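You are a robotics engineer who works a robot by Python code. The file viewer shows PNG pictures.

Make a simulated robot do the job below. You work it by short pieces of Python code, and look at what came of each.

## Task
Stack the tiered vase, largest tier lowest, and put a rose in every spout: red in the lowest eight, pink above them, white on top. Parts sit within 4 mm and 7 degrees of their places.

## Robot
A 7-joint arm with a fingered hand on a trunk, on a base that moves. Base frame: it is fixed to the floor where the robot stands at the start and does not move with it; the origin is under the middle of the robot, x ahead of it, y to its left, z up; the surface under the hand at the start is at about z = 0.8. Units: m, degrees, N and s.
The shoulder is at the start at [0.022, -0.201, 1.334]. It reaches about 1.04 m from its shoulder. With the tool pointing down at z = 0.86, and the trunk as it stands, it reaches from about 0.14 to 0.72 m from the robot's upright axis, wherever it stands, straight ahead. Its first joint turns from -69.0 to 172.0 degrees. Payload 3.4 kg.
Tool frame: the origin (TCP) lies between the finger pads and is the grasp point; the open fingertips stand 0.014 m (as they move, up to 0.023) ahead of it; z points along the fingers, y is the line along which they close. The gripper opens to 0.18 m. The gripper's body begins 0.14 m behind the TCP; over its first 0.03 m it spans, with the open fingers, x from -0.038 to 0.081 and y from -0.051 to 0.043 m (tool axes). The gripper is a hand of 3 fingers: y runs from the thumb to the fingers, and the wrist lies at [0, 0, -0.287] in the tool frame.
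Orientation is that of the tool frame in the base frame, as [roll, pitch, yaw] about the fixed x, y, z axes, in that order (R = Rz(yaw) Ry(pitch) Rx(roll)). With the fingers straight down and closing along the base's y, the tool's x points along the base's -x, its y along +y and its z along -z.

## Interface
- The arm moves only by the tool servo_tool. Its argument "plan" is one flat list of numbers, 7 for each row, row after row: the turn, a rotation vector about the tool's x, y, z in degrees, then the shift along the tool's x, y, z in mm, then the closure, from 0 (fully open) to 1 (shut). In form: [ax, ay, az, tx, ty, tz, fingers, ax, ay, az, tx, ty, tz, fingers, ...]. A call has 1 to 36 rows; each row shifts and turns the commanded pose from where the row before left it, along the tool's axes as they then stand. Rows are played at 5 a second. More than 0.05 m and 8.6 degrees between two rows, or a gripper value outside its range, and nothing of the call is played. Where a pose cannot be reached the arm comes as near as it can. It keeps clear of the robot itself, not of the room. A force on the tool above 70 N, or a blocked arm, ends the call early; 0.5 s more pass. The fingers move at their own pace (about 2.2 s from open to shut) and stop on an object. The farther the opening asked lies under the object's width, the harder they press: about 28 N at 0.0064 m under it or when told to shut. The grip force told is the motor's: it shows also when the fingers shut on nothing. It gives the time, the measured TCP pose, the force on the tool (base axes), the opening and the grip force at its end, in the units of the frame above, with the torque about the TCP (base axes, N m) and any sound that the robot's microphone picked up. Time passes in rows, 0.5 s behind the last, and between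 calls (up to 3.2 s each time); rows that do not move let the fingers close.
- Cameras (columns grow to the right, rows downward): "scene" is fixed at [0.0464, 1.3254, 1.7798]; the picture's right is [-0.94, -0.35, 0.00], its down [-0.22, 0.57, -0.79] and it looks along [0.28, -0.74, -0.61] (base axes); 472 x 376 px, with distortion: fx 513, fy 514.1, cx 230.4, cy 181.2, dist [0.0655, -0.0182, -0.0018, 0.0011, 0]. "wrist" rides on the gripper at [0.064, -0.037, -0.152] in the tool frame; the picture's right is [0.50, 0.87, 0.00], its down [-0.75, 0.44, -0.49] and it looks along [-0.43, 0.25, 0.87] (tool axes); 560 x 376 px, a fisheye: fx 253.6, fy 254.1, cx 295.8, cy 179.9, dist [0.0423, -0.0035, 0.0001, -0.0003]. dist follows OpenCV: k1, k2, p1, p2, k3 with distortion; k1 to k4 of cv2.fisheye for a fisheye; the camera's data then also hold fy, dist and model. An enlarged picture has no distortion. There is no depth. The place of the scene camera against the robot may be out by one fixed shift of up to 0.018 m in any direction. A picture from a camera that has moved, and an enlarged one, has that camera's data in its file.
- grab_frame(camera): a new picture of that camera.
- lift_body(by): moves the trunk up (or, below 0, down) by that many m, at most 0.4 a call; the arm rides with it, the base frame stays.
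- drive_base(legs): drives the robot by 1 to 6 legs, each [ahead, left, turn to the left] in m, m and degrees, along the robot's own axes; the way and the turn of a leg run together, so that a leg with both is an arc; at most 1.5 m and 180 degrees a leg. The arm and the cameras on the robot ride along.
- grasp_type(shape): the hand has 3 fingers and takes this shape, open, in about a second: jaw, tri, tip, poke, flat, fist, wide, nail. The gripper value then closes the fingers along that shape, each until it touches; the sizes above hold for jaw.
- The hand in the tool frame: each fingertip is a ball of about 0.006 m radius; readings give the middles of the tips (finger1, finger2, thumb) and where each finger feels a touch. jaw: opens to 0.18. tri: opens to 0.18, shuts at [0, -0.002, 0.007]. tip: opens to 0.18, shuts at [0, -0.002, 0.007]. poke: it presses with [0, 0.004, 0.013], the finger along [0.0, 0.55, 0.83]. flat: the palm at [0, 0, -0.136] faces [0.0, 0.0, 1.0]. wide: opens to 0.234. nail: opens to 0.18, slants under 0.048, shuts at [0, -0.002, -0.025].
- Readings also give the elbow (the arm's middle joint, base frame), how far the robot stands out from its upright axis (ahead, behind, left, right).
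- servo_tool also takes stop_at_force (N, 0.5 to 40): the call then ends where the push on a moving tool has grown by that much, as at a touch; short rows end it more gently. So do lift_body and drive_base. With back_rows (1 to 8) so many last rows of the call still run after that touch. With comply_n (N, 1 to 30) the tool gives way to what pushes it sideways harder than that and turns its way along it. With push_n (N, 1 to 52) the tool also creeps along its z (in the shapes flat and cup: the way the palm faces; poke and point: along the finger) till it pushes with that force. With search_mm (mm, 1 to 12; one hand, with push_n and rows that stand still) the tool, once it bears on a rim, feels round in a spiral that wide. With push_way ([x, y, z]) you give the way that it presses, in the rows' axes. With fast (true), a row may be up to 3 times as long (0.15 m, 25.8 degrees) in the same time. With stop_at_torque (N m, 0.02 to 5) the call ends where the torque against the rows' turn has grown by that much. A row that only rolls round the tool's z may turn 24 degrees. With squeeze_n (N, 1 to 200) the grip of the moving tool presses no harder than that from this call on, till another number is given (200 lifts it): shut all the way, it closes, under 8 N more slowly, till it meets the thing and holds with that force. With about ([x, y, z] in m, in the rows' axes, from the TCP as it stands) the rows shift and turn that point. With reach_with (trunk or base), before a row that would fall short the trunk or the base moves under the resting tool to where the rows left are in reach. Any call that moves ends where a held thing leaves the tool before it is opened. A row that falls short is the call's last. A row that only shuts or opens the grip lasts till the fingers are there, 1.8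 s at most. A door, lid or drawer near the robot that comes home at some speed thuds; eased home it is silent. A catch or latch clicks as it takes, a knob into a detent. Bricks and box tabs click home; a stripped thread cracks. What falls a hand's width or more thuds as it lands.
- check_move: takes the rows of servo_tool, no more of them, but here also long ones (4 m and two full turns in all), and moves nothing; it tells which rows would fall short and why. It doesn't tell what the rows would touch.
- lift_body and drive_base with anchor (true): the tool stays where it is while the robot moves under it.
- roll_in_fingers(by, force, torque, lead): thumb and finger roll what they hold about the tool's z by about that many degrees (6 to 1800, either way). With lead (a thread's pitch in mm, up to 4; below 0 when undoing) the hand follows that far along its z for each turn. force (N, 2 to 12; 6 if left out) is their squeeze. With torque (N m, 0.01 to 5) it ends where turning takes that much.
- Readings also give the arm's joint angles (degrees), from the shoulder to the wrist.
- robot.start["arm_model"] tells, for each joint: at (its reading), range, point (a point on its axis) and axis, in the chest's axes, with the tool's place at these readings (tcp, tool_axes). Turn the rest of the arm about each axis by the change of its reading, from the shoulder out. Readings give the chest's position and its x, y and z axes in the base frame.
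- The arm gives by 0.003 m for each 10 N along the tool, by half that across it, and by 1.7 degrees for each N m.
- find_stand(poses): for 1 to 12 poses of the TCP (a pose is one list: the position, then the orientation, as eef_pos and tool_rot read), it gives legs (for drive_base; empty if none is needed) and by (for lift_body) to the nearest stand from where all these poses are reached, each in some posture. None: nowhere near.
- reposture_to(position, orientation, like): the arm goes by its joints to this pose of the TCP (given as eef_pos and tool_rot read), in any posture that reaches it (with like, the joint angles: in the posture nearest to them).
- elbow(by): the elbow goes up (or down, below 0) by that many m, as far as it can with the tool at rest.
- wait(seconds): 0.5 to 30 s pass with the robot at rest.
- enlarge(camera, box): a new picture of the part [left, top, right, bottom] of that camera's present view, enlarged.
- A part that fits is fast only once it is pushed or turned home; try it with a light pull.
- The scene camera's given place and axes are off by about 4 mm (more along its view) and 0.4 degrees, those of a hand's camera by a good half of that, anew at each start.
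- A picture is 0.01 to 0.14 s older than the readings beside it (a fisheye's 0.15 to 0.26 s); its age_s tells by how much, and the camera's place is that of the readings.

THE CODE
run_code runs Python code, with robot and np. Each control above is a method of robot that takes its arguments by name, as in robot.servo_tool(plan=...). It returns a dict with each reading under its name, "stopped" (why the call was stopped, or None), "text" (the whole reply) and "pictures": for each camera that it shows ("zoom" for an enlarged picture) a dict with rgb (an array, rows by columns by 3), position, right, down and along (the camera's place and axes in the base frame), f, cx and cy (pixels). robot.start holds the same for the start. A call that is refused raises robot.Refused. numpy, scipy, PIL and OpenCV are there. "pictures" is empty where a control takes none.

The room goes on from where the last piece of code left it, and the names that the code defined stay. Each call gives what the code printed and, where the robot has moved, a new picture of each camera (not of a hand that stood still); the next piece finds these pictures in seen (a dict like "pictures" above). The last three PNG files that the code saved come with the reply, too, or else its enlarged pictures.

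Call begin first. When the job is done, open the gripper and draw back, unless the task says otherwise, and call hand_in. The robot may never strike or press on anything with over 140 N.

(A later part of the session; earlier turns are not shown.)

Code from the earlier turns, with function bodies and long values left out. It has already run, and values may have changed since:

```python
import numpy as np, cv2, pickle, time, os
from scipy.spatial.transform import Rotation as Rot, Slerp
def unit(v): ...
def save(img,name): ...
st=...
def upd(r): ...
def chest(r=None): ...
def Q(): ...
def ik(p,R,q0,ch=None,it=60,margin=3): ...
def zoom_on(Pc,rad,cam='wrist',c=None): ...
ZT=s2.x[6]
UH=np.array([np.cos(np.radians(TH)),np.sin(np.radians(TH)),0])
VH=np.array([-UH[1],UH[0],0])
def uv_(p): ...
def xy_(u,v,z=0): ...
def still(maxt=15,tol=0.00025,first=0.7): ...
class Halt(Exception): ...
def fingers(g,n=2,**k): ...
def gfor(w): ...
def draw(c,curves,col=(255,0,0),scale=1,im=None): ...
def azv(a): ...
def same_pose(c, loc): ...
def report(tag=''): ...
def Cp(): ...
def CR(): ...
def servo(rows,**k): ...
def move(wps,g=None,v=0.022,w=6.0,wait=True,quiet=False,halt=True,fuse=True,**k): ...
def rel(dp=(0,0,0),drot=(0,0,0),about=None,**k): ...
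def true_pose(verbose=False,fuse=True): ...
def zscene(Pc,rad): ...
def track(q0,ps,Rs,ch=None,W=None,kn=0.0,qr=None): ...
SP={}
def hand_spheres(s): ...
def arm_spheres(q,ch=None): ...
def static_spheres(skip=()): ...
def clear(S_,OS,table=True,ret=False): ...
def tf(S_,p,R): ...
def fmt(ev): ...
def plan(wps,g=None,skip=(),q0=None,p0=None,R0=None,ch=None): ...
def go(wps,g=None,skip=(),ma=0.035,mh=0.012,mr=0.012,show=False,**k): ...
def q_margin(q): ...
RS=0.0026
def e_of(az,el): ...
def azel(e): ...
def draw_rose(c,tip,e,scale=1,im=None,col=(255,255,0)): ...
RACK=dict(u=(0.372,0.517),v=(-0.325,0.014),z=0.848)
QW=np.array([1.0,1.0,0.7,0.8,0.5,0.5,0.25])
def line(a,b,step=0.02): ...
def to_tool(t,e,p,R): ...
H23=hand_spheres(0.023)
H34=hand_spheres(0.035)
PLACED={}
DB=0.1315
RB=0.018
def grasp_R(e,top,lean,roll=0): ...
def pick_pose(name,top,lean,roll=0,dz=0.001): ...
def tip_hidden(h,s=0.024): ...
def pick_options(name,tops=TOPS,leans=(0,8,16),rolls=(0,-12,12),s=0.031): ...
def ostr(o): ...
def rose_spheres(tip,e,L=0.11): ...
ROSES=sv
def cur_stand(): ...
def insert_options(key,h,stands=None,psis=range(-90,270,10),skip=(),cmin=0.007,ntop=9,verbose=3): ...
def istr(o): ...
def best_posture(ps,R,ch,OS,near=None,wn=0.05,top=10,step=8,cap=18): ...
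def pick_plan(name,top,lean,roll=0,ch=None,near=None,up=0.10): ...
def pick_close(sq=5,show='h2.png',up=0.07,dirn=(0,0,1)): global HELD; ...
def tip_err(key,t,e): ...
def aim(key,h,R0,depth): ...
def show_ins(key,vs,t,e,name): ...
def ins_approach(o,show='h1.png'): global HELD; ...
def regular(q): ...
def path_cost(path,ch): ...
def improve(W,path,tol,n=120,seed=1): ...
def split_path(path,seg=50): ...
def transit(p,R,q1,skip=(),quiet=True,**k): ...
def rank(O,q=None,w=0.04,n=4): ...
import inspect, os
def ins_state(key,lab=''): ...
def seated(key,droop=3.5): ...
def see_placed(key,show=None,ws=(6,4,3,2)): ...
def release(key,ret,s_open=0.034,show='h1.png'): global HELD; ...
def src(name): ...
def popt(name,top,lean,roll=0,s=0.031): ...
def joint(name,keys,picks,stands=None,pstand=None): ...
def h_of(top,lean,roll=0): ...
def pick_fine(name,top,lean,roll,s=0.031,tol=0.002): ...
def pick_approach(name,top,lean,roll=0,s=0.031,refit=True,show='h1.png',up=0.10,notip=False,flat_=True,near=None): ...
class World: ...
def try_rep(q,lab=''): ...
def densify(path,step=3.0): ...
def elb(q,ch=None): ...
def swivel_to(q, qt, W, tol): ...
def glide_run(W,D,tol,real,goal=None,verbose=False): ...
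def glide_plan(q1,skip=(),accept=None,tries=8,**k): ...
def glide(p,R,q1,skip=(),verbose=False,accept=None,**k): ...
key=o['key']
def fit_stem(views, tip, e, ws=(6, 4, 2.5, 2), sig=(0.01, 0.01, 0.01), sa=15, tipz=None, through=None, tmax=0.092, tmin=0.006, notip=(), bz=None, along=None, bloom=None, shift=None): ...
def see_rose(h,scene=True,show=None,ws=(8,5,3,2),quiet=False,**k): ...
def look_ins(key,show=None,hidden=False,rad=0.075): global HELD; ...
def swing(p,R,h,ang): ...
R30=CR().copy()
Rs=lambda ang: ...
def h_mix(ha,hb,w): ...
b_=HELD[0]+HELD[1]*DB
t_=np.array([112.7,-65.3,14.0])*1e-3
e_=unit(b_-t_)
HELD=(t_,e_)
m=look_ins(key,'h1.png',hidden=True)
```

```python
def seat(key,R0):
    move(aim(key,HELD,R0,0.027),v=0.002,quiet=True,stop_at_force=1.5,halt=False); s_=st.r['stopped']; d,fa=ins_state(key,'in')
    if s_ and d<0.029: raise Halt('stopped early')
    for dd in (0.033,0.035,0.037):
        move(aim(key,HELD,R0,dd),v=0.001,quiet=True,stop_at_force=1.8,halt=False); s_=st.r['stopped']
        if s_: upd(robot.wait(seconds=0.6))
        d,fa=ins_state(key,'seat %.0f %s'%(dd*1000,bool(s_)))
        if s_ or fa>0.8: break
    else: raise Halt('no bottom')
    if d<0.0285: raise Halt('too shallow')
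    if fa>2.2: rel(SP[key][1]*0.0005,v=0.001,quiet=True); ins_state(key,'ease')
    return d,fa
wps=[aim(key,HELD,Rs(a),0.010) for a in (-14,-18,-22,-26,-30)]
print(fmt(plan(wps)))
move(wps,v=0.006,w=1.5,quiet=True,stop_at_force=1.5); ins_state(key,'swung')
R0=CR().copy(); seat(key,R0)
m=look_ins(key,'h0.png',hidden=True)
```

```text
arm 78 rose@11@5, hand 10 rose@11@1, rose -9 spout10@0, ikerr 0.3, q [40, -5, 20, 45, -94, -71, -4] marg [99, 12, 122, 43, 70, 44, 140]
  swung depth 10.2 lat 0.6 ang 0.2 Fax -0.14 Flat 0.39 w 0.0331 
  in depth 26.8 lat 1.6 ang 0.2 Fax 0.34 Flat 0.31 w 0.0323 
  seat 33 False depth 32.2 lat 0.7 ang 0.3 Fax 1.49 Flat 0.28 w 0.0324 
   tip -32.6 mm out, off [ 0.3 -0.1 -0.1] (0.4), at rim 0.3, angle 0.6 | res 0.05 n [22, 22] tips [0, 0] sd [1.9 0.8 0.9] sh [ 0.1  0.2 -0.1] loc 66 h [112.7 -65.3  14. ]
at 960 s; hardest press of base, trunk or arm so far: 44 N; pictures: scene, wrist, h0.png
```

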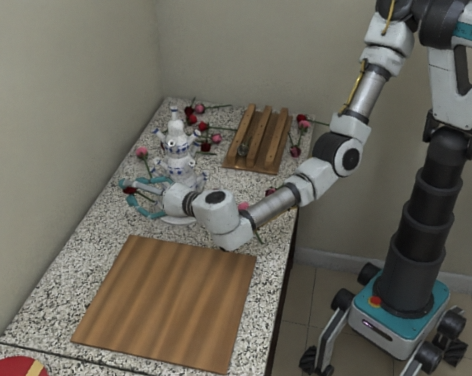

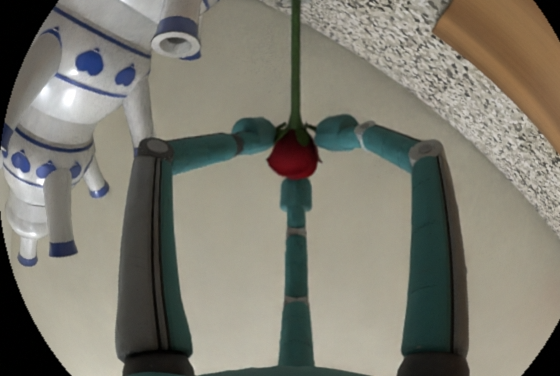

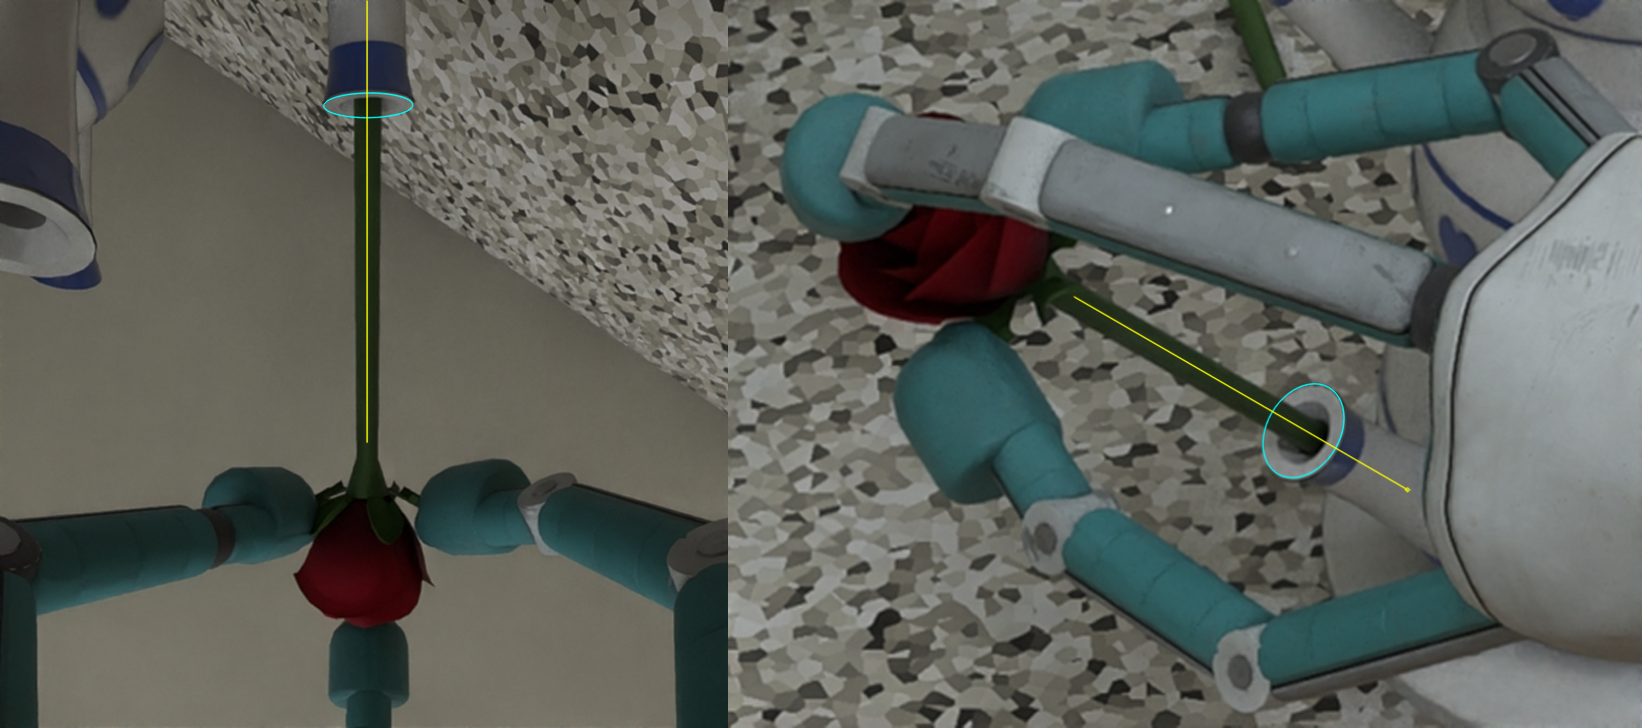

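```python
def release(key,ret=None,s_open=0.034,show='h1.png'):
    global HELD
    OS=static_spheres(); p,R=Cp(),CR(); H=hand_spheres(s_open+0.001); own=rose_spheres(*seated(key)); best=None
    for d in ((ret,) if ret else (0.07,0.09,0.11)):
        ps=line(p,p-R[:,2]*d,0.01); qs,bad=track(Q(),ps,[R]*len(ps))
        ch_=min(clear(tf(H,x,R),OS)[0] for x in ps); ca=min(clear(arm_spheres(q),OS)[0] for q in qs); ce=clear(tf(H,ps[-1],R),OS)[0]
        if bad<0.002 and ch_>0.004 and ca>0.025 and (best is None or min(ce,0.035)>best[0]+0.004): best=(min(ce,0.035),d,ch_,ca)
    if best is None: raise Halt('no retreat: hand %.0f arm %.0f bad %.1f'%(ch_*1000,ca*1000,bad*1000))
    ret=best[1]; print('   retreat %.0f: hand %.0f arm %.0f'%(ret*1000,best[2]*1000,best[3]*1000))
    g=gfor(2*(s_open-0.006))
    servo([[0,0,0,0,0,0,x] for x in np.linspace(0.8,g,5)]+[[0,0,0,0,0,0,g]]); still()
    HELD=None; PLACED[key]=seated(key)
    rel(-CR()[:,2]*0.025,v=0.004,quiet=True,stop_at_force=1.5)
    rel(-CR()[:,2]*(ret-0.025),v=0.012,quiet=True); report('back')
    t,e,info=see_placed(key,show)
    if info['res']<0.2 and min(info['n'])>6 and tip_err(key,t,e)[2]<6.5: PLACED[key]=(t,e)
release(key)
```

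```text
retreat 70: hand 20 arm 72
back t 970.8 p [0.5656, 0.4629, 0.9646] F [0.2, -0.29, 0.44] w 0.0562 gf 0.0 q [34, -12, 16, 55, -94, -76, -7] elb(0.14 0.21 1.03)   
   placed (1, 0) angle 4.6 tilt 42.6 res 0.05 n [23, 22] sd [1.1 0.8 0.9 1.1 0.4] loc 101
at 971 s; hardest press of base, trunk or arm so far: 44 N; pictures: scene, wrist, h1.png
```

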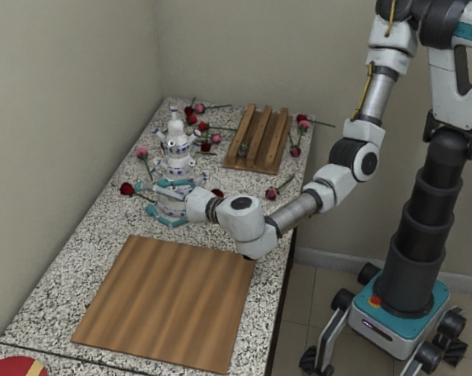

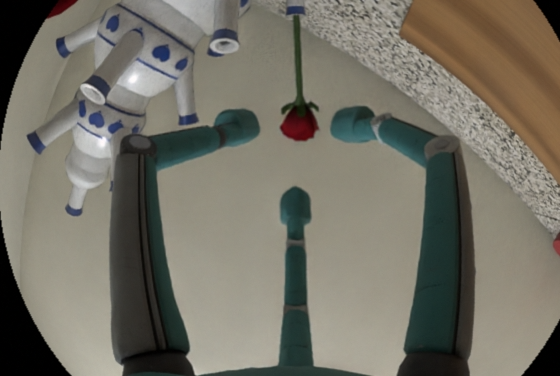

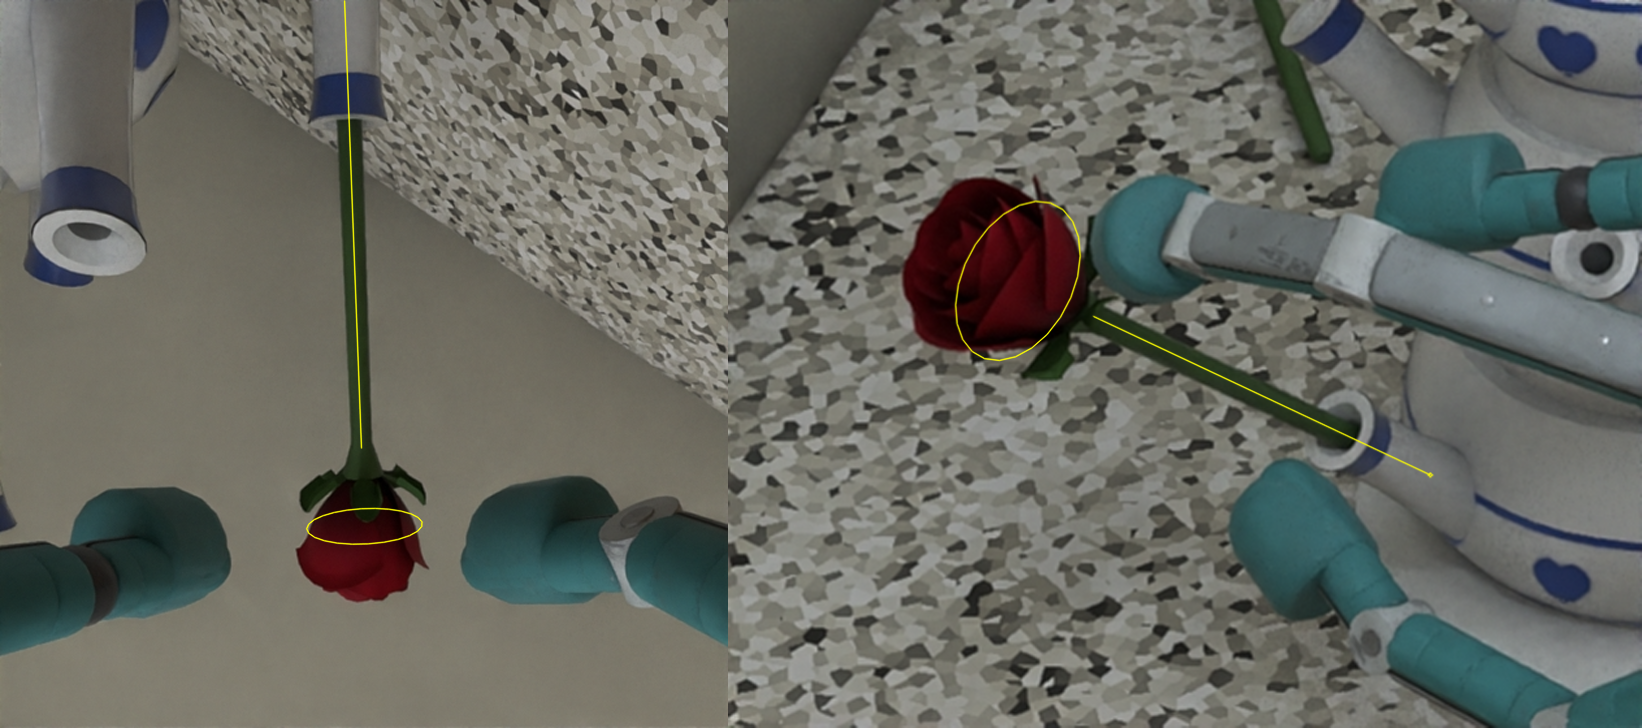

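```python
print(RACK); 
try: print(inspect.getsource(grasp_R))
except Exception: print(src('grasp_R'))
def box_d(S_,u,v,z):
    c=S_[:,:3]; U=c@UH; V=c@VH
    return np.linalg.norm(np.stack([np.maximum(0,np.maximum(u[0]-U,U-u[1])),np.maximum(0,np.maximum(v[0]-V,V-v[1])),np.maximum(0,c[:,2]-z)]),axis=0)-S_[:,3]
GROOVE=dict(u=(0.457,0.4915),vend=0.014,top=0.848,floor=0.810)
def rack_clear(S_):
    G=GROOVE; d=[box_d(S_,(RACK['u'][0],G['u'][0]),(RACK['v'][0],G['vend']),G['top']),box_d(S_,(G['u'][1],RACK['u'][1]),(RACK['v'][0],G['vend']),G['top']),box_d(S_,RACK['u'],RACK['v'],G['floor'])]
    return np.min(d,0)
def clear_norack(S_,OS):
    D=clear(S_,OS,ret=True); nm=D.pop('_names'); D.pop('rack'); n=min(D,key=lambda a:D[a].min()); i=D[n].argmin(); return D[n][i],(nm[i] if n=='obj' else n)
OS=static_spheres(('W',))
for top in (30,150,270):
    for lean in (20,28,35,42):
        p,R=pick_pose('W',top,lean,0,dz=0.002); h=to_tool(ROSES['W']['tip'],ROSES['W']['e'],p,R)
        So=tf(hand_spheres(0.030),p,R); Sc=tf(hand_spheres(0.024),p,R); ro=rack_clear(So); rc=rack_clear(Sc)
        print(top,lean,'z',R[:,2].round(2),'rack open',[round(ro[i:i+13].min()*1000,1) for i in (0,13,26)],'closed',[round(rc[i:i+13].min()*1000,1) for i in (0,13,26)],clear_norack(np.vstack([So,tf(hand_spheres(0.030),p-R[:,2]*0.06,R)]),OS),'e',h[1].round(2),'vis %.0f'%tip_hidden(h))
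```

```text
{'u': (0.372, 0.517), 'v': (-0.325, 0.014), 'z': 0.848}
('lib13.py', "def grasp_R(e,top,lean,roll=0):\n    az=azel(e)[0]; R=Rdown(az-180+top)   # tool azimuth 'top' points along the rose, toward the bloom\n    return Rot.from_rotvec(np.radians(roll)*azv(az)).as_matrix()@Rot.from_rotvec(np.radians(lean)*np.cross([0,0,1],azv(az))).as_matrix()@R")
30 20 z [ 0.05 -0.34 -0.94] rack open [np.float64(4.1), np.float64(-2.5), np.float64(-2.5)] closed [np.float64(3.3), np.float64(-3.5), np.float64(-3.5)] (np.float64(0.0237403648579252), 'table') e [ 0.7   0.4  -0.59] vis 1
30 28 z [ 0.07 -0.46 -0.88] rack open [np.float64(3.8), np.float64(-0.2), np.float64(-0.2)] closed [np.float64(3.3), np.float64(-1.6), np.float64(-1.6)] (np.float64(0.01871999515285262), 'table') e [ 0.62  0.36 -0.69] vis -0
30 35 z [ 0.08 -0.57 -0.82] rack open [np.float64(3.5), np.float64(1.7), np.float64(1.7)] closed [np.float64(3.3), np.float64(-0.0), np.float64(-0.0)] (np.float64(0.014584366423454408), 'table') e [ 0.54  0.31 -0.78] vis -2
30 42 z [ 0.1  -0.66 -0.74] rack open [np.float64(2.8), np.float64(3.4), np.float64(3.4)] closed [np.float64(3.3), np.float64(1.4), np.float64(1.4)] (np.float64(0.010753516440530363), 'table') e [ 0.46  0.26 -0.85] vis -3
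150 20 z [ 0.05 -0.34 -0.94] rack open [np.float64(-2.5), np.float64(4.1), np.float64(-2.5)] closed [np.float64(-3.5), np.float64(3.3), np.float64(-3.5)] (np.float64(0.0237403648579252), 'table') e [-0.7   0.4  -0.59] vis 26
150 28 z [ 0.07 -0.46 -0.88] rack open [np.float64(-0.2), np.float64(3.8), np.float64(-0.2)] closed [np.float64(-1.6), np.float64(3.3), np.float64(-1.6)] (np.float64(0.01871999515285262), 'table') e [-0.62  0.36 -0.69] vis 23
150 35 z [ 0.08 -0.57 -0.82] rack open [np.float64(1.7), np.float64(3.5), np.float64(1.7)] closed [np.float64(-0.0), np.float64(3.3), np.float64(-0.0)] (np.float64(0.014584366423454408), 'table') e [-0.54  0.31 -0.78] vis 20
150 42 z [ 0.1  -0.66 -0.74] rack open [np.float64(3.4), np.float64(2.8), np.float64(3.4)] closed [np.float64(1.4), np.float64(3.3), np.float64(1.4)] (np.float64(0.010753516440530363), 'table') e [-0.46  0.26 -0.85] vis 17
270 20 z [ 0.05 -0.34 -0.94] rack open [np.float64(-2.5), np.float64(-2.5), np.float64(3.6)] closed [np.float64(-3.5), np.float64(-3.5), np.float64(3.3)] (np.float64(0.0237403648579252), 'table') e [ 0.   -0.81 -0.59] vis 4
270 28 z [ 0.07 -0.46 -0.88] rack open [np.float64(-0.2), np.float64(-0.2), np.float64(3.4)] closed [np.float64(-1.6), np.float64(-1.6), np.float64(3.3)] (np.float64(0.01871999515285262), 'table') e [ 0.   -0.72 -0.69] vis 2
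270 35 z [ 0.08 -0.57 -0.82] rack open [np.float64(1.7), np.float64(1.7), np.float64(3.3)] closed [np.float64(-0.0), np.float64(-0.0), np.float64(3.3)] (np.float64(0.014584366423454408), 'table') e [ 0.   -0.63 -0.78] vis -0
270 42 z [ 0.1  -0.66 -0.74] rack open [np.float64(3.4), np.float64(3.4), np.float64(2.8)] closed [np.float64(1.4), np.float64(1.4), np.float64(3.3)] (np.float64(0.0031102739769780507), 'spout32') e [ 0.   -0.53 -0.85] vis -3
at 971 s; hardest press of base, trunk or arm so far: 44 N; pictures: none, as the robot has not moved
```

```python
transit_rep=transit
transit=lambda p,R,q,**k: glide(p,R,q,**k)
p,R=pick_pose('W',150,38,0,dz=0.002); OS=static_spheres(('W',))
b=best_posture(line(p-R[:,2]*0.10,p),R,chest(),OS,near=Q()); print(b)
fingers(gfor(2*(0.030-0.006)))
glide(p-R[:,2]*0.10,R,b[2])
l=true_pose()[2]; r=ROSES['W']
c=same_pose(zoom_on(r['tip']+r['e']*0.09,0.09),l); cs=zscene(r['tip']+r['e']*0.08,0.085)
save(np.hstack([cv2.resize(draw_rose(v,r['tip'],r['e'],1.3 if i==0 else 1.93),(728 if i==0 else 914,728)) for i,v in enumerate([c,cs])]),'h1.png'); print(l['nloc'])
```

```text
(np.float64(2.0633301026874484), np.float64(10.876464057658382), array([  91.9693,   77.7619, -118.0033,  119.5654,   84.8107, -104.1235,  -47.4945]), array([  84.2034,   80.7269, -124.1219,  117.7933,   75.4981,  -92.954 ,  -49.1751]), np.float64(0.10238214610881007))
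     plan 0: 4 legs 61 steps ok False good False worst -6 end [  32.   -5.   47.  102.  -68. -113. -136.]
     plan 1: 2 legs 49 steps ok False good False worst 8 end [  26.  -17.   -1.   98.  -39. -112.  -91.]
     plan 2: 2 legs 50 steps ok False good False worst 9 end [  21.   -9.  -14.  103.  -27. -113.  -97.]
     plan 3: 2 legs 57 steps ok False good False worst -5 end [  52.  -20.   25.   92.  -30. -114. -100.]
     plan 4: 2 legs 57 steps ok True good True worst -5 end [  92.   78. -117.  120.   85. -104.  -48.]
  replan t 992.0 p [0.3714, 0.536, 0.9851] F [0.5, 0.3, 0.9] w 0.0486 gf 0.0 q [34, -4, 8, 104, 5, -114, -75] elb(0.18 0.19 1.02)   
     plan 0: 2 legs 36 steps ok False good False worst -5 end [  36.    6.   -8.  109.   16. -114.  -79.]
     plan 1: 2 legs 36 steps ok False good False worst -5 end [  39.   -3.    0.  105.    6. -114.  -81.]
     plan 2: 2 legs 36 steps ok False good False worst -8 end [  71.   55.  -79.  123.   71. -114.  -55.]
     plan 3: 2 legs 43 steps ok False good False worst -5 end [  36.    0.    4.  109.    7. -114.  -83.]
     plan 4: 2 legs 38 steps ok False good False worst -4 end [  37.    0.    1.  108.    7. -114.  -85.]
     plan 5: 2 legs 37 steps ok True good True worst -8 end [  93.   78. -119.  120.   85. -104.  -47.]
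  replan t 995.3 p [0.3425, 0.5836, 1.098] F [-0.4, 0.3, 0.0] w 0.0486 gf 0.0 q [41, 3, -7, 109, 12, -116, -77] elb(0.23 0.20 1.05)   
     plan 0: 2 legs 37 steps ok True good True worst -9 end [  91.   78. -117.  120.   85. -104.  -48.]
glide(240s) t 1006.4 p [0.4625, 0.0982, 0.9312] F [-0.37, -0.13, -0.22] w 0.0486 gf 0.1 q [85, 78, -111, 120, 84, -105, -46] elb(0.46 -0.12 1.31)   
203
at 1006 s; hardest press of base, trunk or arm so far: 44 N; pictures: scene, wrist, h1.png
```

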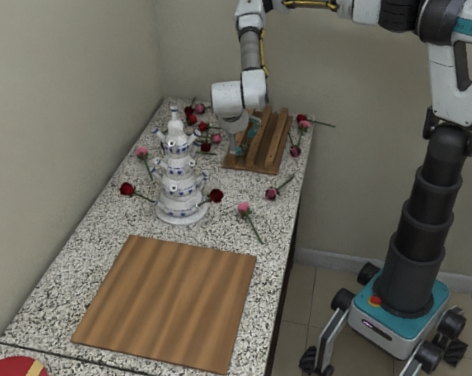

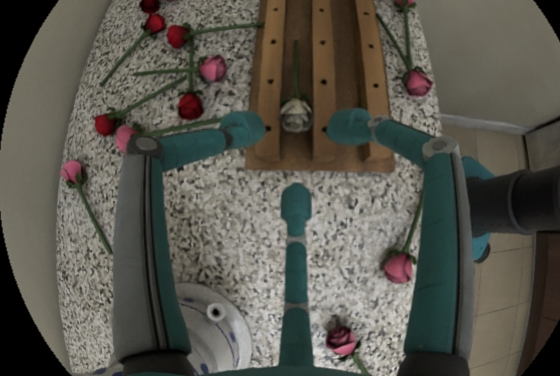

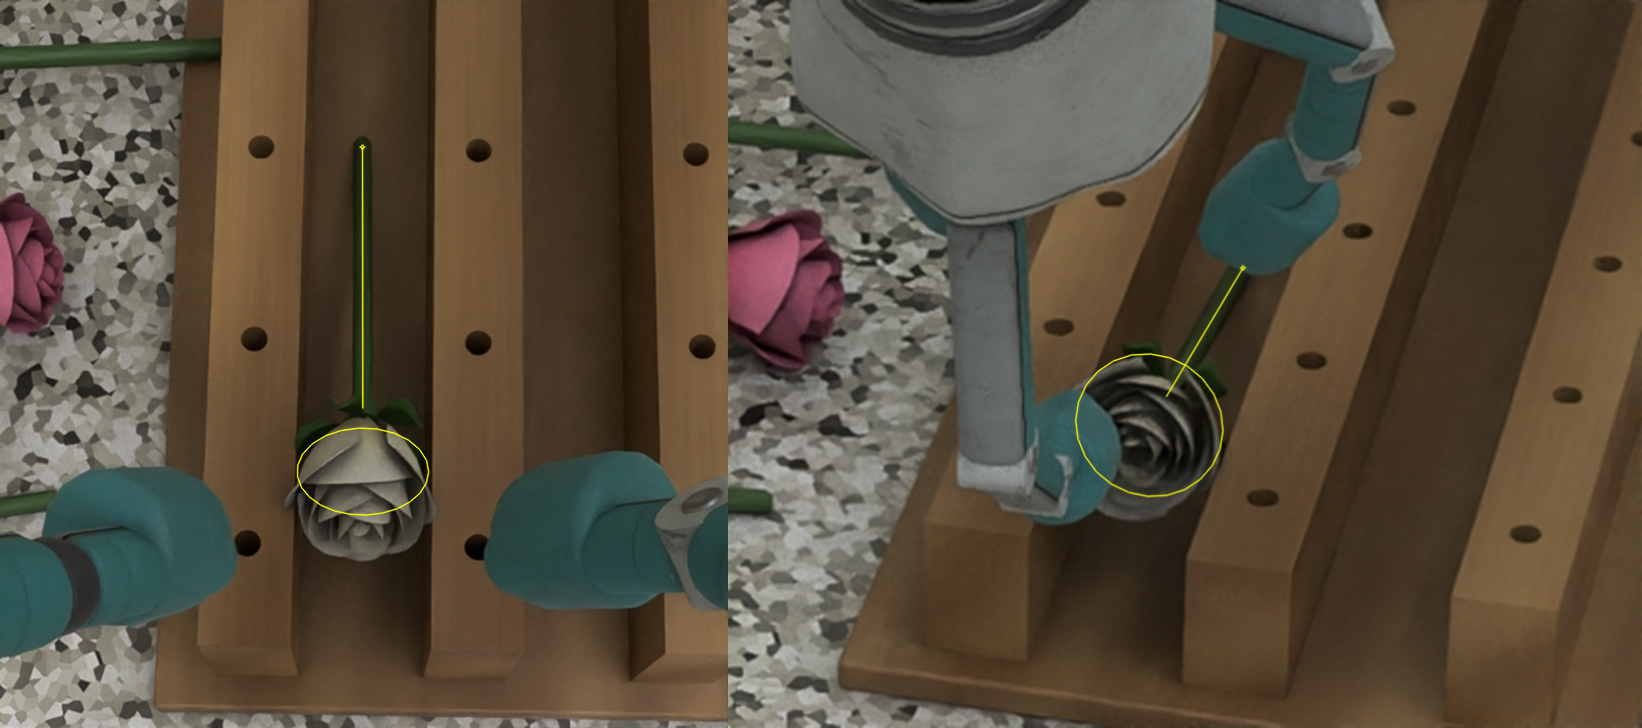

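```python
t,e,info=fit_stem([c,cs],r['tip'],r['e'],ws=(5,3,2),sig=(0.002,0.002,0.001),sa=1.5,tmax=0.1,notip=(1,),tipz=(0.8128,0.0007))
print(t,e,azel(e),info,'bloom',t+e*DB,uv_((t+e*DB)[:2]),'old',r['tip']+r['e']*DB)
def rails(zt=0.848,us=(0.433,0.457,0.4915,0.5155),v1=0.014):
    L=[np.array([xy_(u,v,zt) for v in np.linspace(-0.15,v1,8)]) for u in us]
    L+=[np.array([xy_(us[i],v1,zt),xy_(us[i+1],v1,zt)]) for i in (0,2)]+[np.array([xy_(u,v1,zt),xy_(u,v1,0.810)]) for u in us]
    return L
c2=same_pose(zoom_on(r['tip']+r['e']*0.13,0.055),l); cs2=zscene(r['tip']+r['e']*0.14,0.05)
ims=[]
for i,v in enumerate([c2,cs2]):
    s_=1.3 if i==0 else 1.93
    im=draw_rose(v,t,e,s_); im=draw(v,rails(),(0,255,255),s_,im); ims.append(cv2.resize(im,(728 if i==0 else 914,728)))
save(np.hstack(ims),'h1.png')
```

```text
[ 0.4916 -0.0918  0.8131] [-0.14    0.9526  0.2701] (np.float64(98.36343490651804), np.float64(15.668840508862587)) {'res': 0.08, 'n': [32, 16], 'tips': [1, 0], 'sd': array([0.2, 0.6, 0.6, 0.2, 0.5]), 'wid': 4.3, 'sh': array([0., 0., 0.])} bloom [0.4732 0.0334 0.8486] [ 0.4737 -0.0261] old [0.4734 0.0341 0.849 ]
at 1006 s; hardest press of base, trunk or arm so far: 44 N; pictures: h1.png
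```

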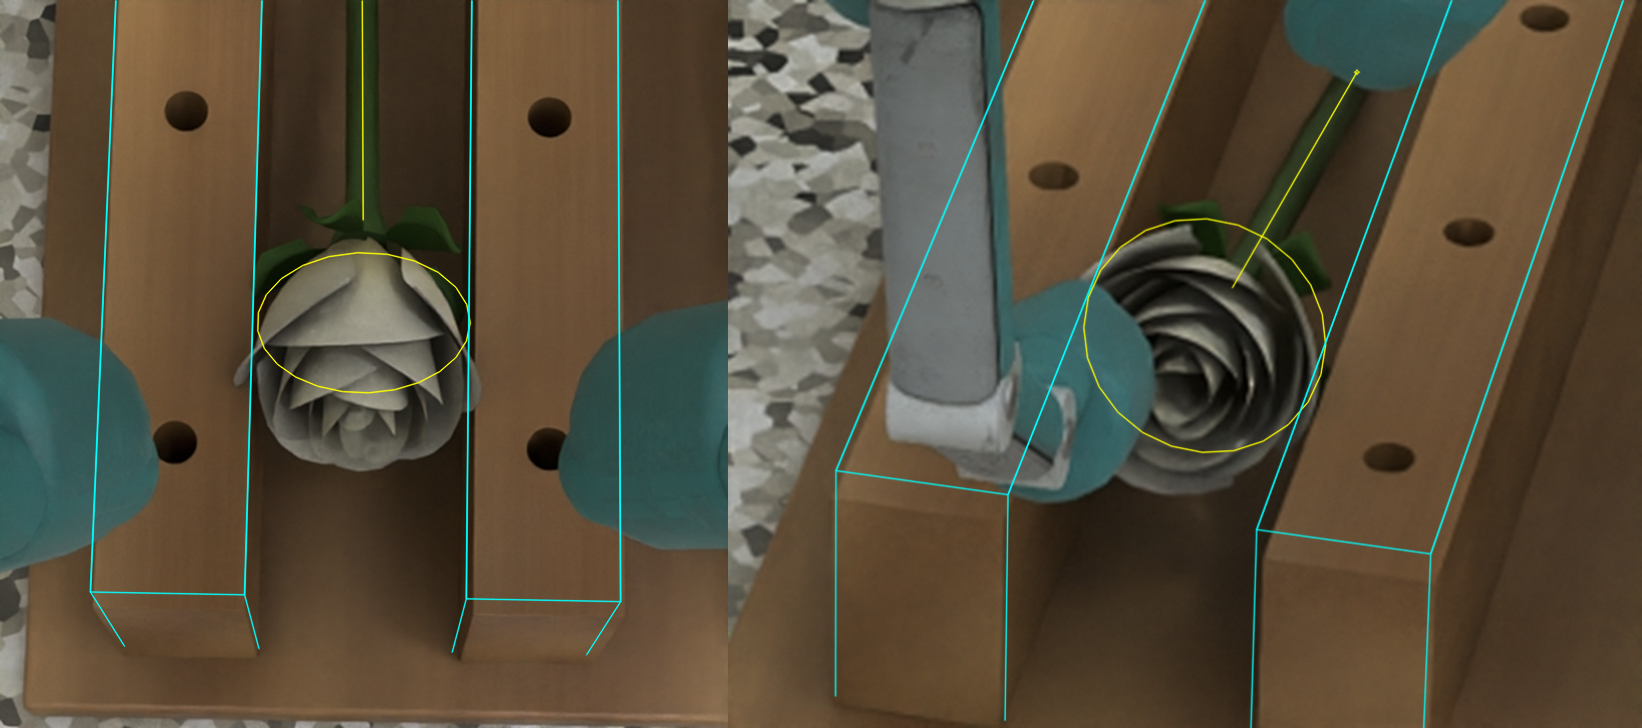

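```python
ROSES['W']=dict(tip=t,e=e); r=ROSES['W']; GROOVE.update(u=(0.4565,0.4912),vend=0.016,top=0.847)
p,R=pick_pose('W',150,38,0,dz=0.002)
for s in (0.030,0.024):
    ro=rack_clear(tf(hand_spheres(s),p,R)); print([round(ro[i:i+13].min()*1000,1) for i in (0,13,26)])
move((p-R[:,2]*0.04,R),v=0.010,quiet=True); true_pose()
move((p-R[:,2]*0.02,R),v=0.004,quiet=True,stop_at_force=1.5); tp,tR,l=true_pose(); print(((tp-p+R[:,2]*0.02)*1000).round(1))
move((p,R),v=0.003,stop_at_force=1.5,halt=False); tp,tR,l=true_pose(); print('off by',((tp-p)*1000).round(1),l['nloc'])
c=same_pose(zoom_on(r['tip']+r['e']*0.125,0.06),l); cs=zscene(p,0.06)
save(np.hstack([draw(c,rails(0.847),(0,255,255),1,draw_rose(c,r['tip'],r['e'],1)),cv2.resize(cs['rgb'],(703,560))]),'h1.png')
```

```text
[np.float64(3.0), np.float64(3.3), np.float64(3.0)]
[np.float64(1.2), np.float64(3.4), np.float64(1.2)]
[ 0.2 -0.4 -1.7]
err [ 1.4 -0.2  0.3] [ 0.3 -0.   0. ] t 1016.9 p [0.4714, 0.0367, 0.8523] F [0.03, -0.1, -0.26] w 0.0486 gf 0.0 q [75, 80, -115, 118, 74, -94, -48] elb(0.45 -0.14 1.29)   
off by [-0.3 -1.3 -0. ] 68
at 1017 s; hardest press of base, trunk or arm so far: 44 N; pictures: scene, wrist, h1.png
```

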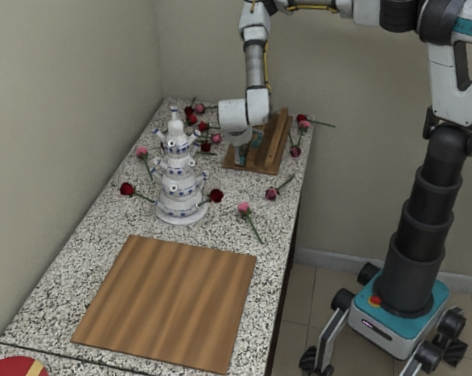

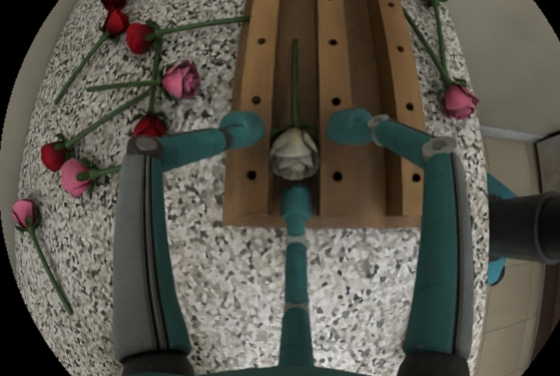

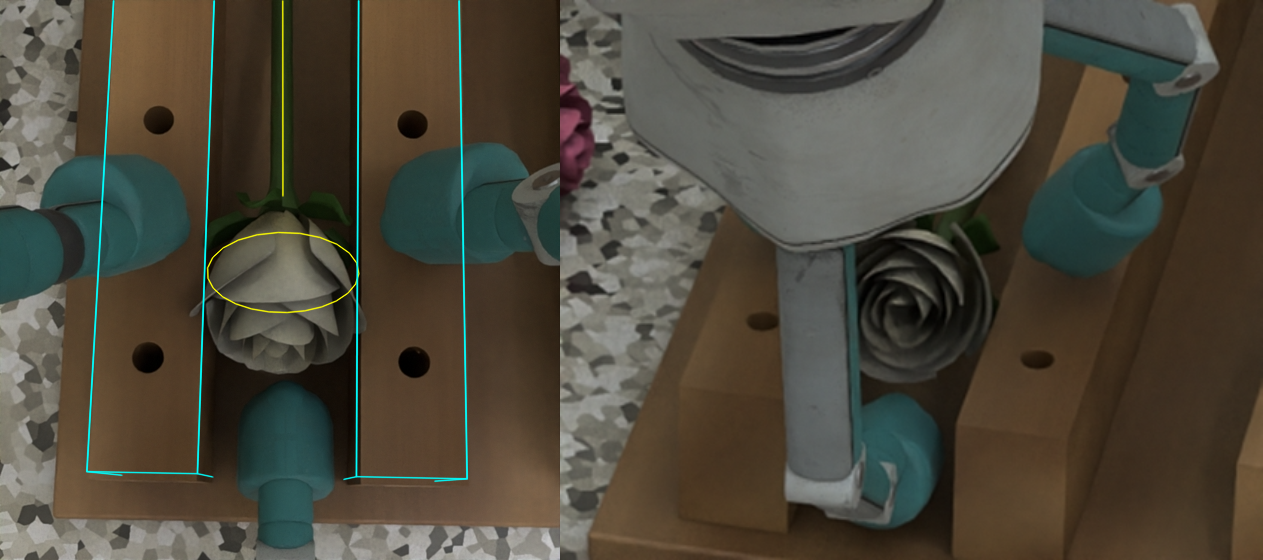

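```python
st.pick=('W',tp,tR); W_old=dict(ROSES['W'])
pick_close(dirn=unit(-CR()[:,2]+np.array([0,0,1.5])),up=0.05)
print(st.r['fingertips'],st.r['touch'])
```

```text
closed t 1020.5 p [0.4714, 0.0367, 0.8522] F [0.5, -0.09, 0.03] w 0.0343 gf 3.7 q [75, 80, -115, 118, 74, -94, -48] elb(0.45 -0.14 1.29)   touch 3
lifted t 1026.4 p [0.4699, 0.0508, 0.8998] F [0.01, -0.06, -0.55] w 0.0339 gf 4.1 q [78, 83, -111, 122, 78, -101, -48] elb(0.45 -0.15 1.31)   touch 3
   rose in hand: tip [ 67.7 -39.  109.7] e [-0.527  0.298 -0.796] bloom [-1.6  0.3  5. ] {'res': 0.05, 'n': [32, 2], 'tips': [1, 0], 'sd': array([0.2, 0.9, 1.2, 0.2, 0.7]), 'wid': 4.5, 'sh': array([-4.6, -0. , -0.3])} loc 124
[[0.0194, 0.0102, 0.0075], [-0.0196, 0.0111, 0.0072], [-0.0002, -0.0227, 0.0069]] [[0.0149, 0.007, 0.0074], [-0.0164, 0.0085, 0.0074], [0.001, -0.0177, 0.0068]]
at 1026 s; hardest press of base, trunk or arm so far: 44 N; pictures: scene, wrist, h2.png
```

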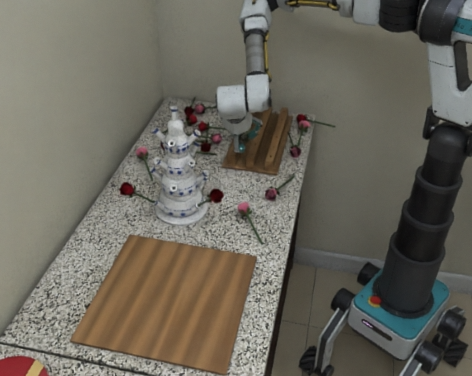

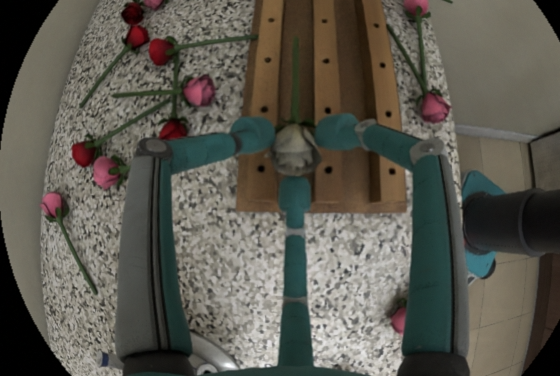

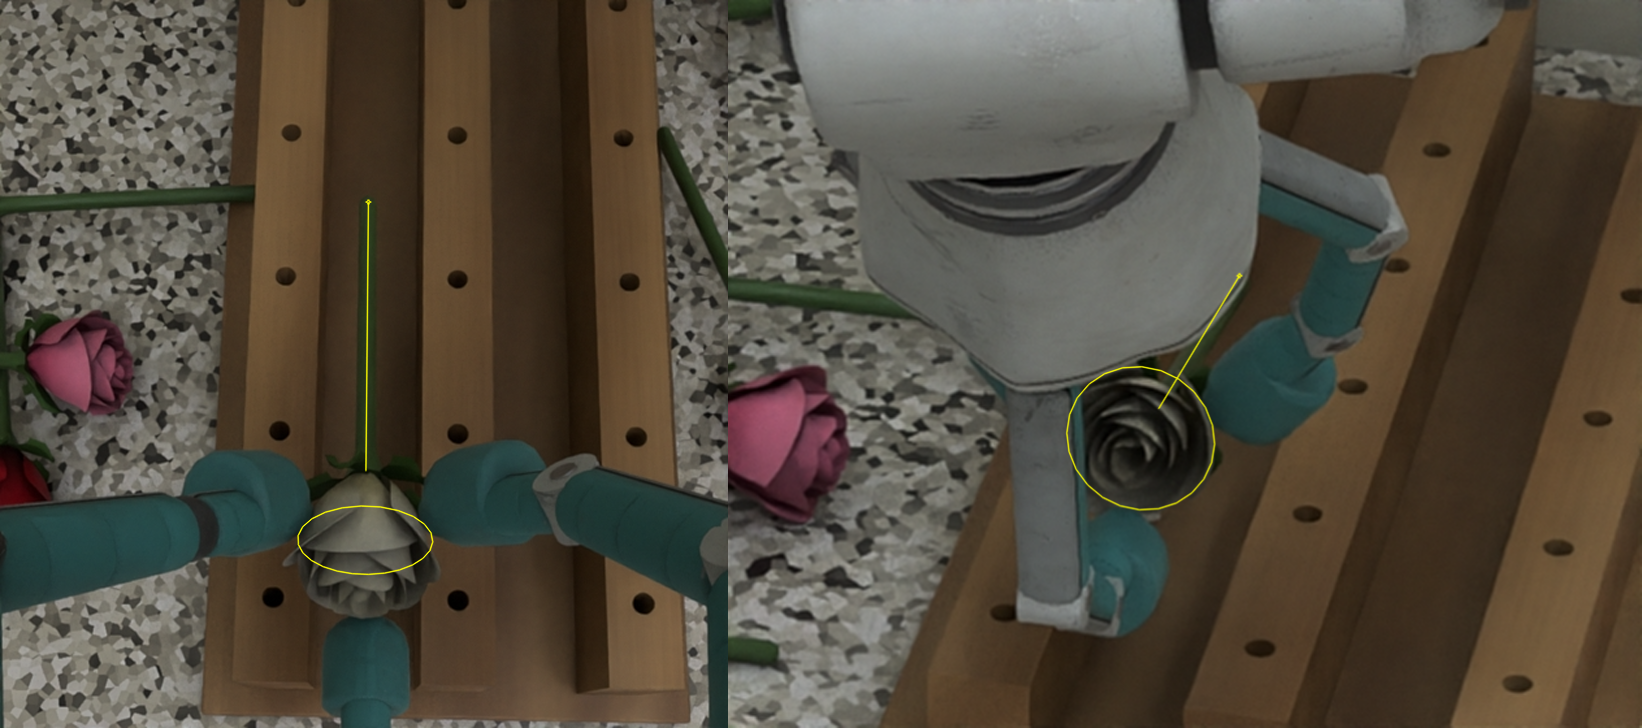

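```python
rel([0,0,0.05],v=0.012,quiet=True)
saveP=dict(PLACED); saveR=dict(ROSES)
TOPS=[278,288,298,262,250,270,22,12,2,38,50,30,150,138,162,128,172,88,208,328]
try:
    PLACED.update({k:seated(k) for k in SP if k[0]<=2 and k not in PLACED})
    for n in list(ROSES):
        if n[0]=='R': ROSES.pop(n)
    for n in ['P5','P6','P1','P2','P4','P7']:
        L=pick_options(n,tops=TOPS,leans=(-16,-8,0,8,16,24,30),rolls=(0,-12,12,-20,20)); print(n,len(L)); k=0
        for x in L[:12]:
            b=pick_plan(n,x['top'],x['lean'],x['roll'])
            if b is not None and b[1]>5:
                print('    ',ostr(x),'posture %.0f arm %.0f'%(b[1],b[4]*1000)); k+=1
                if k>=2: break
finally:
    PLACED.clear(); PLACED.update(saveP); ROSES.clear(); ROSES.update(saveR)
```

```text
P5 185
     top 278 lean 0 roll 12: 17 rose@22 (low 4 own 12 vis 3) posture 8 arm 107
     top 288 lean 0 roll 12: 15 rose@22 (low 4 own 8 vis 7) posture 8 arm 107
P6 243
     top 278 lean 0 roll 0: 24 rose@22 (low 11 own 12 vis 4) posture 11 arm 62
     top 288 lean 0 roll 0: 14 rose@22 (low 11 own 8 vis 8) posture 11 arm 62
P1 248
     top 278 lean 0 roll 12: 14 backwall (low 5 own 12 vis 3) posture 21 arm 69
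     top 150 lean 0 roll 12: 20 backwall (low 6 own 15 vis 39) posture 21 arm 69
P2 223
     top 278 lean 0 roll 0: 39 rose@23 (low 11 own 12 vis 4) posture 16 arm 58
     top 288 lean 0 roll 0: 39 P1 (low 11 own 8 vis 8) posture 11 arm 59
P4 302
     top 288 lean -8 roll 0: 14 rack (low 9 own 7 vis 5) posture 22 arm 70
     top 12 lean -8 roll 0: 13 rack (low 9 own 7 vis 5) posture 22 arm 70
P7 385
     top 128 lean 8 roll 0: 12 rack (low 9 own 7 vis 31) posture 7 arm 41
     top 128 lean 0 roll 0: 11 rack (low 13 own 6 vis 34) posture 10 arm 55
at 1030 s; hardest press of base, trunk or arm so far: 44 N; pictures: scene, wrist
```

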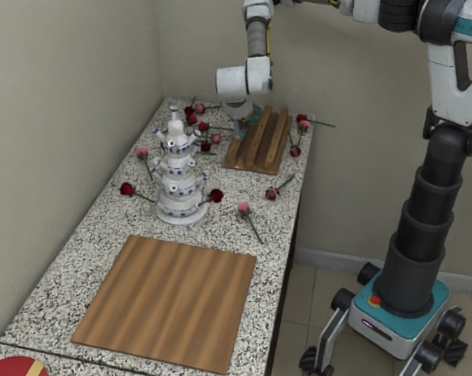

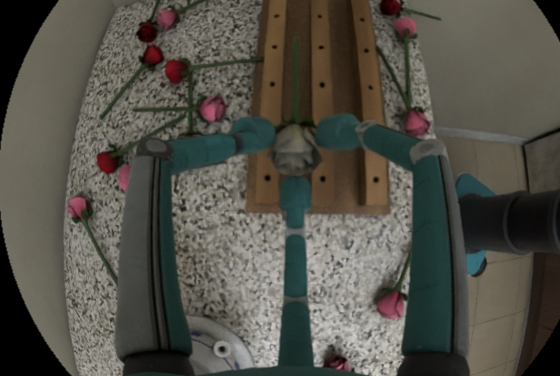

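```python
def surf_z(xy):
    u,v=uv_(xy); return 0.8105 if (v>0.36 and 0.33<u<0.70) else ZT
def park_poses(h,b_xy,az,zs,lean_end=14):
    # tip just above the surface, then the hand turns upright about the bloom as that comes down
    L0=np.degrees(np.arcsin(-h[1][2])); bt=h[0]+h[1]*DB; b=unit(np.array([0,0,1.])-h[1]*h[1][2]); out=[]
    e=e_of(az,16); w=unit(np.array([0,0,-1.])+e*e[2]); R0=np.stack([e,w,np.cross(e,w)],1)@np.stack([h[1],b,np.cross(h[1],b)],1).T
    z0=zs+RS+DB*np.sin(np.radians(16)); ax=np.cross([0,0,1],azv(az))
    out.append((np.array([*b_xy,z0+0.07])-R0@bt,R0)); out.append((np.array([*b_xy,z0+0.004])-R0@bt,R0))
    for t in (0,0.25,0.5,0.75,1):
        R=Rot.from_rotvec(-np.radians(t*(L0-16-lean_end))*ax).as_matrix()@R0; out.append((np.array([*b_xy,z0+t*(zs+RB+0.004-z0)])-R@bt,R))
    return out
OS=static_spheres(); C=[]; t0=time.time()
full={k:seated(k) for k in SP if k[0]<5}
saveP=dict(PLACED); PLACED.update(full); OSfull=static_spheres(tuple(ROSES)); PLACED.clear(); PLACED.update(saveP)
for u in np.arange(0.36,0.75,0.03):
  for v in list(np.arange(0.05,0.2,0.03))+list(np.arange(0.42,0.56,0.03)):
    bxy=xy_(u,v,0)[:2]; zs=surf_z(bxy)
    for az in range(0,360,15):
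        e=e_of(az,6.8); tip=np.array([*bxy,zs+RB])-e*DB; tu,tv=uv_(tip[:2])
        if surf_z(tip[:2])!=zs or tu<0.34 or (zs>ZT and (tv<0.39 or tu>0.67 or u>0.65)): continue
        if clear(rose_spheres(tip,e),OS,table=False)[0]<0.02: continue
        if min(np.linalg.norm(rose_spheres(tip,e)[:,:2]-(ROSES[n]['tip']+ROSES[n]['e']*DB)[:2],axis=1).min() for n in ROSES)<0.085: continue
        W_=park_poses(HELD,bxy,az,zs); ch_=min(clear(tf(H34,p,R),OS,table=False)[0] for p,R in W_)
        if ch_<0.015: continue
        R=grasp_R(e,288,16); cf=clear(tf(H34,tip+e*DB-R@[0,0,0.006],R),OSfull,table=False)[0]
        if cf<0.02: continue
        q,ok=ik(*W_[0],Q()); 
        if not ok: continue
        qs,bad=track(q,[w[0] for w in W_],[w[1] for w in W_]); 
        if bad>0.002: continue
        ca=min(clear(arm_spheres(x),OS)[0] for x in qs); mg=min(q_margin(x).min() for x in qs)
        C.append((np.linalg.norm((q-Q())*QW),u,v,az,ch_,cf,ca,mg,q))
C.sort(key=lambda c:c[0]); print(len(C),time.time()-t0)
for c in [c for c in C if c[6]>0.05 and c[7]>8][:15]: print('d %.0f u %.2f v %.2f az %d hand %.0f full %.0f arm %.0f marg %.0f'%(c[0],c[1],c[2],c[3],c[4]*1000,c[5]*1000,c[6]*1000,c[7]),c[8].round(0))
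```

```text
226 10.979965448379517
d 50 u 0.54 v 0.42 az 195 hand 22 full 22 arm 93 marg 30 [  84.   49. -115.  105.   43.  -80. -118.]
d 51 u 0.39 v 0.42 az 210 hand 32 full 39 arm 147 marg 21 [  84.   45. -120.  123.   35.  -87. -111.]
d 51 u 0.42 v 0.42 az 195 hand 16 full 21 arm 136 marg 23 [  84.   42. -116.  116.   44.  -92. -104.]
d 52 u 0.39 v 0.42 az 225 hand 31 full 46 arm 151 marg 17 [  86.   52. -124.  127.   27.  -76. -123.]
d 52 u 0.48 v 0.45 az 210 hand 27 full 56 arm 121 marg 27 [  85.   48. -118.  111.   37.  -76. -122.]
d 52 u 0.51 v 0.45 az 210 hand 34 full 41 arm 110 marg 24 [  85.   50. -117.  108.   38.  -73. -126.]
d 52 u 0.45 v 0.45 az 210 hand 27 full 57 arm 132 marg 27 [  85.   47. -118.  114.   37.  -80. -119.]
d 52 u 0.48 v 0.45 az 225 hand 29 full 39 arm 115 marg 15 [  86.   55. -121.  114.   31.  -65. -134.]
d 52 u 0.45 v 0.45 az 225 hand 29 full 58 arm 129 marg 20 [  86.   53. -121.  117.   30.  -69. -131.]
d 53 u 0.51 v 0.45 az 225 hand 22 full 21 arm 96 marg 10 [  86.   56. -120.  111.   32.  -62. -138.]
d 53 u 0.54 v 0.45 az 210 hand 33 full 26 arm 93 marg 19 [  85.   51. -117.  105.   38.  -70. -129.]
d 53 u 0.42 v 0.45 az 225 hand 36 full 67 arm 139 marg 23 [  86.   51. -122.  120.   30.  -72. -127.]
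d 53 u 0.39 v 0.42 az 195 hand 39 full 39 arm 145 marg 21 [  83.   39. -116.  118.   45.  -94. -100.]
d 53 u 0.42 v 0.45 az 210 hand 40 full 56 arm 140 marg 26 [  85.   44. -118.  116.   37.  -83. -116.]
d 53 u 0.36 v 0.42 az 240 hand 42 full 71 arm 156 marg 14 [  83.   57. -123.  130.   20.  -69. -136.]
at 1030 s; hardest press of base, trunk or arm so far: 44 N; pictures: none, as the robot has not moved
```

```python
cW=[c for c in C if abs(c[1]-0.42)<1e-3 and abs(c[2]-0.45)<1e-3 and c[3]==210][0]; bxy=xy_(0.42,0.45,0)[:2]; zs=0.8105
W_=park_poses(HELD,bxy,210,zs)
glide(*W_[0],cW[8])
HELD,l,vs=see_rose(HELD,show='h1.png')
W_=park_poses(HELD,bxy,210,zs)
for p,R in W_: print(p.round(3),R[:,2].round(2),'low %.0f'%((tf(H23,p,R)[:,2]-tf(H23,p,R)[:,3]).min()*1000-zs*1000),'%.0f'%((tf(H34,p,R)[:,2]-tf(H34,p,R)[:,3]).min()*1000-zs*1000))
```

```text
plan 0: 3 legs 25 steps ok True good True worst 5 end [  85.   44. -119.  117.   37.  -82. -115.]
glide(24s) t 1039.1 p [0.3573, 0.4989, 0.924] F [-0.1, -0.41, -0.31] w 0.0337 gf 4.0 q [86, 45, -118, 118, 38, -84, -115] elb(0.44 0.10 1.29)   touch 3
   rose in hand: tip [ 68.4 -39.  114.8] e [-0.507  0.289 -0.812] bloom [ 1.7 -1.   8. ] {'res': 0.05, 'n': [32, 32], 'tips': [1, 1], 'sd': array([0.4, 0.3, 0.6, 0.1, 0.2]), 'wid': 4.7, 'sh': array([ 0.2,  0.4, -0.2])} loc 121
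[0.355 0.496 0.924] [ 0.54  0.31 -0.79] low 80 73
[0.355 0.496 0.858] [ 0.54  0.31 -0.79] low 14 7
[0.355 0.496 0.854] [ 0.54  0.31 -0.79] low 10 3
[0.355 0.496 0.851] [ 0.46  0.27 -0.85] low 9 3
[0.356 0.496 0.847] [ 0.38  0.22 -0.9 ] low 8 3
[0.356 0.497 0.844] [ 0.3   0.17 -0.94] low 7 3
[0.357 0.497 0.84 ] [ 0.21  0.12 -0.97] low 7 4
at 1039 s; hardest press of base, trunk or arm so far: 44 N; pictures: scene, wrist, h1.png
```

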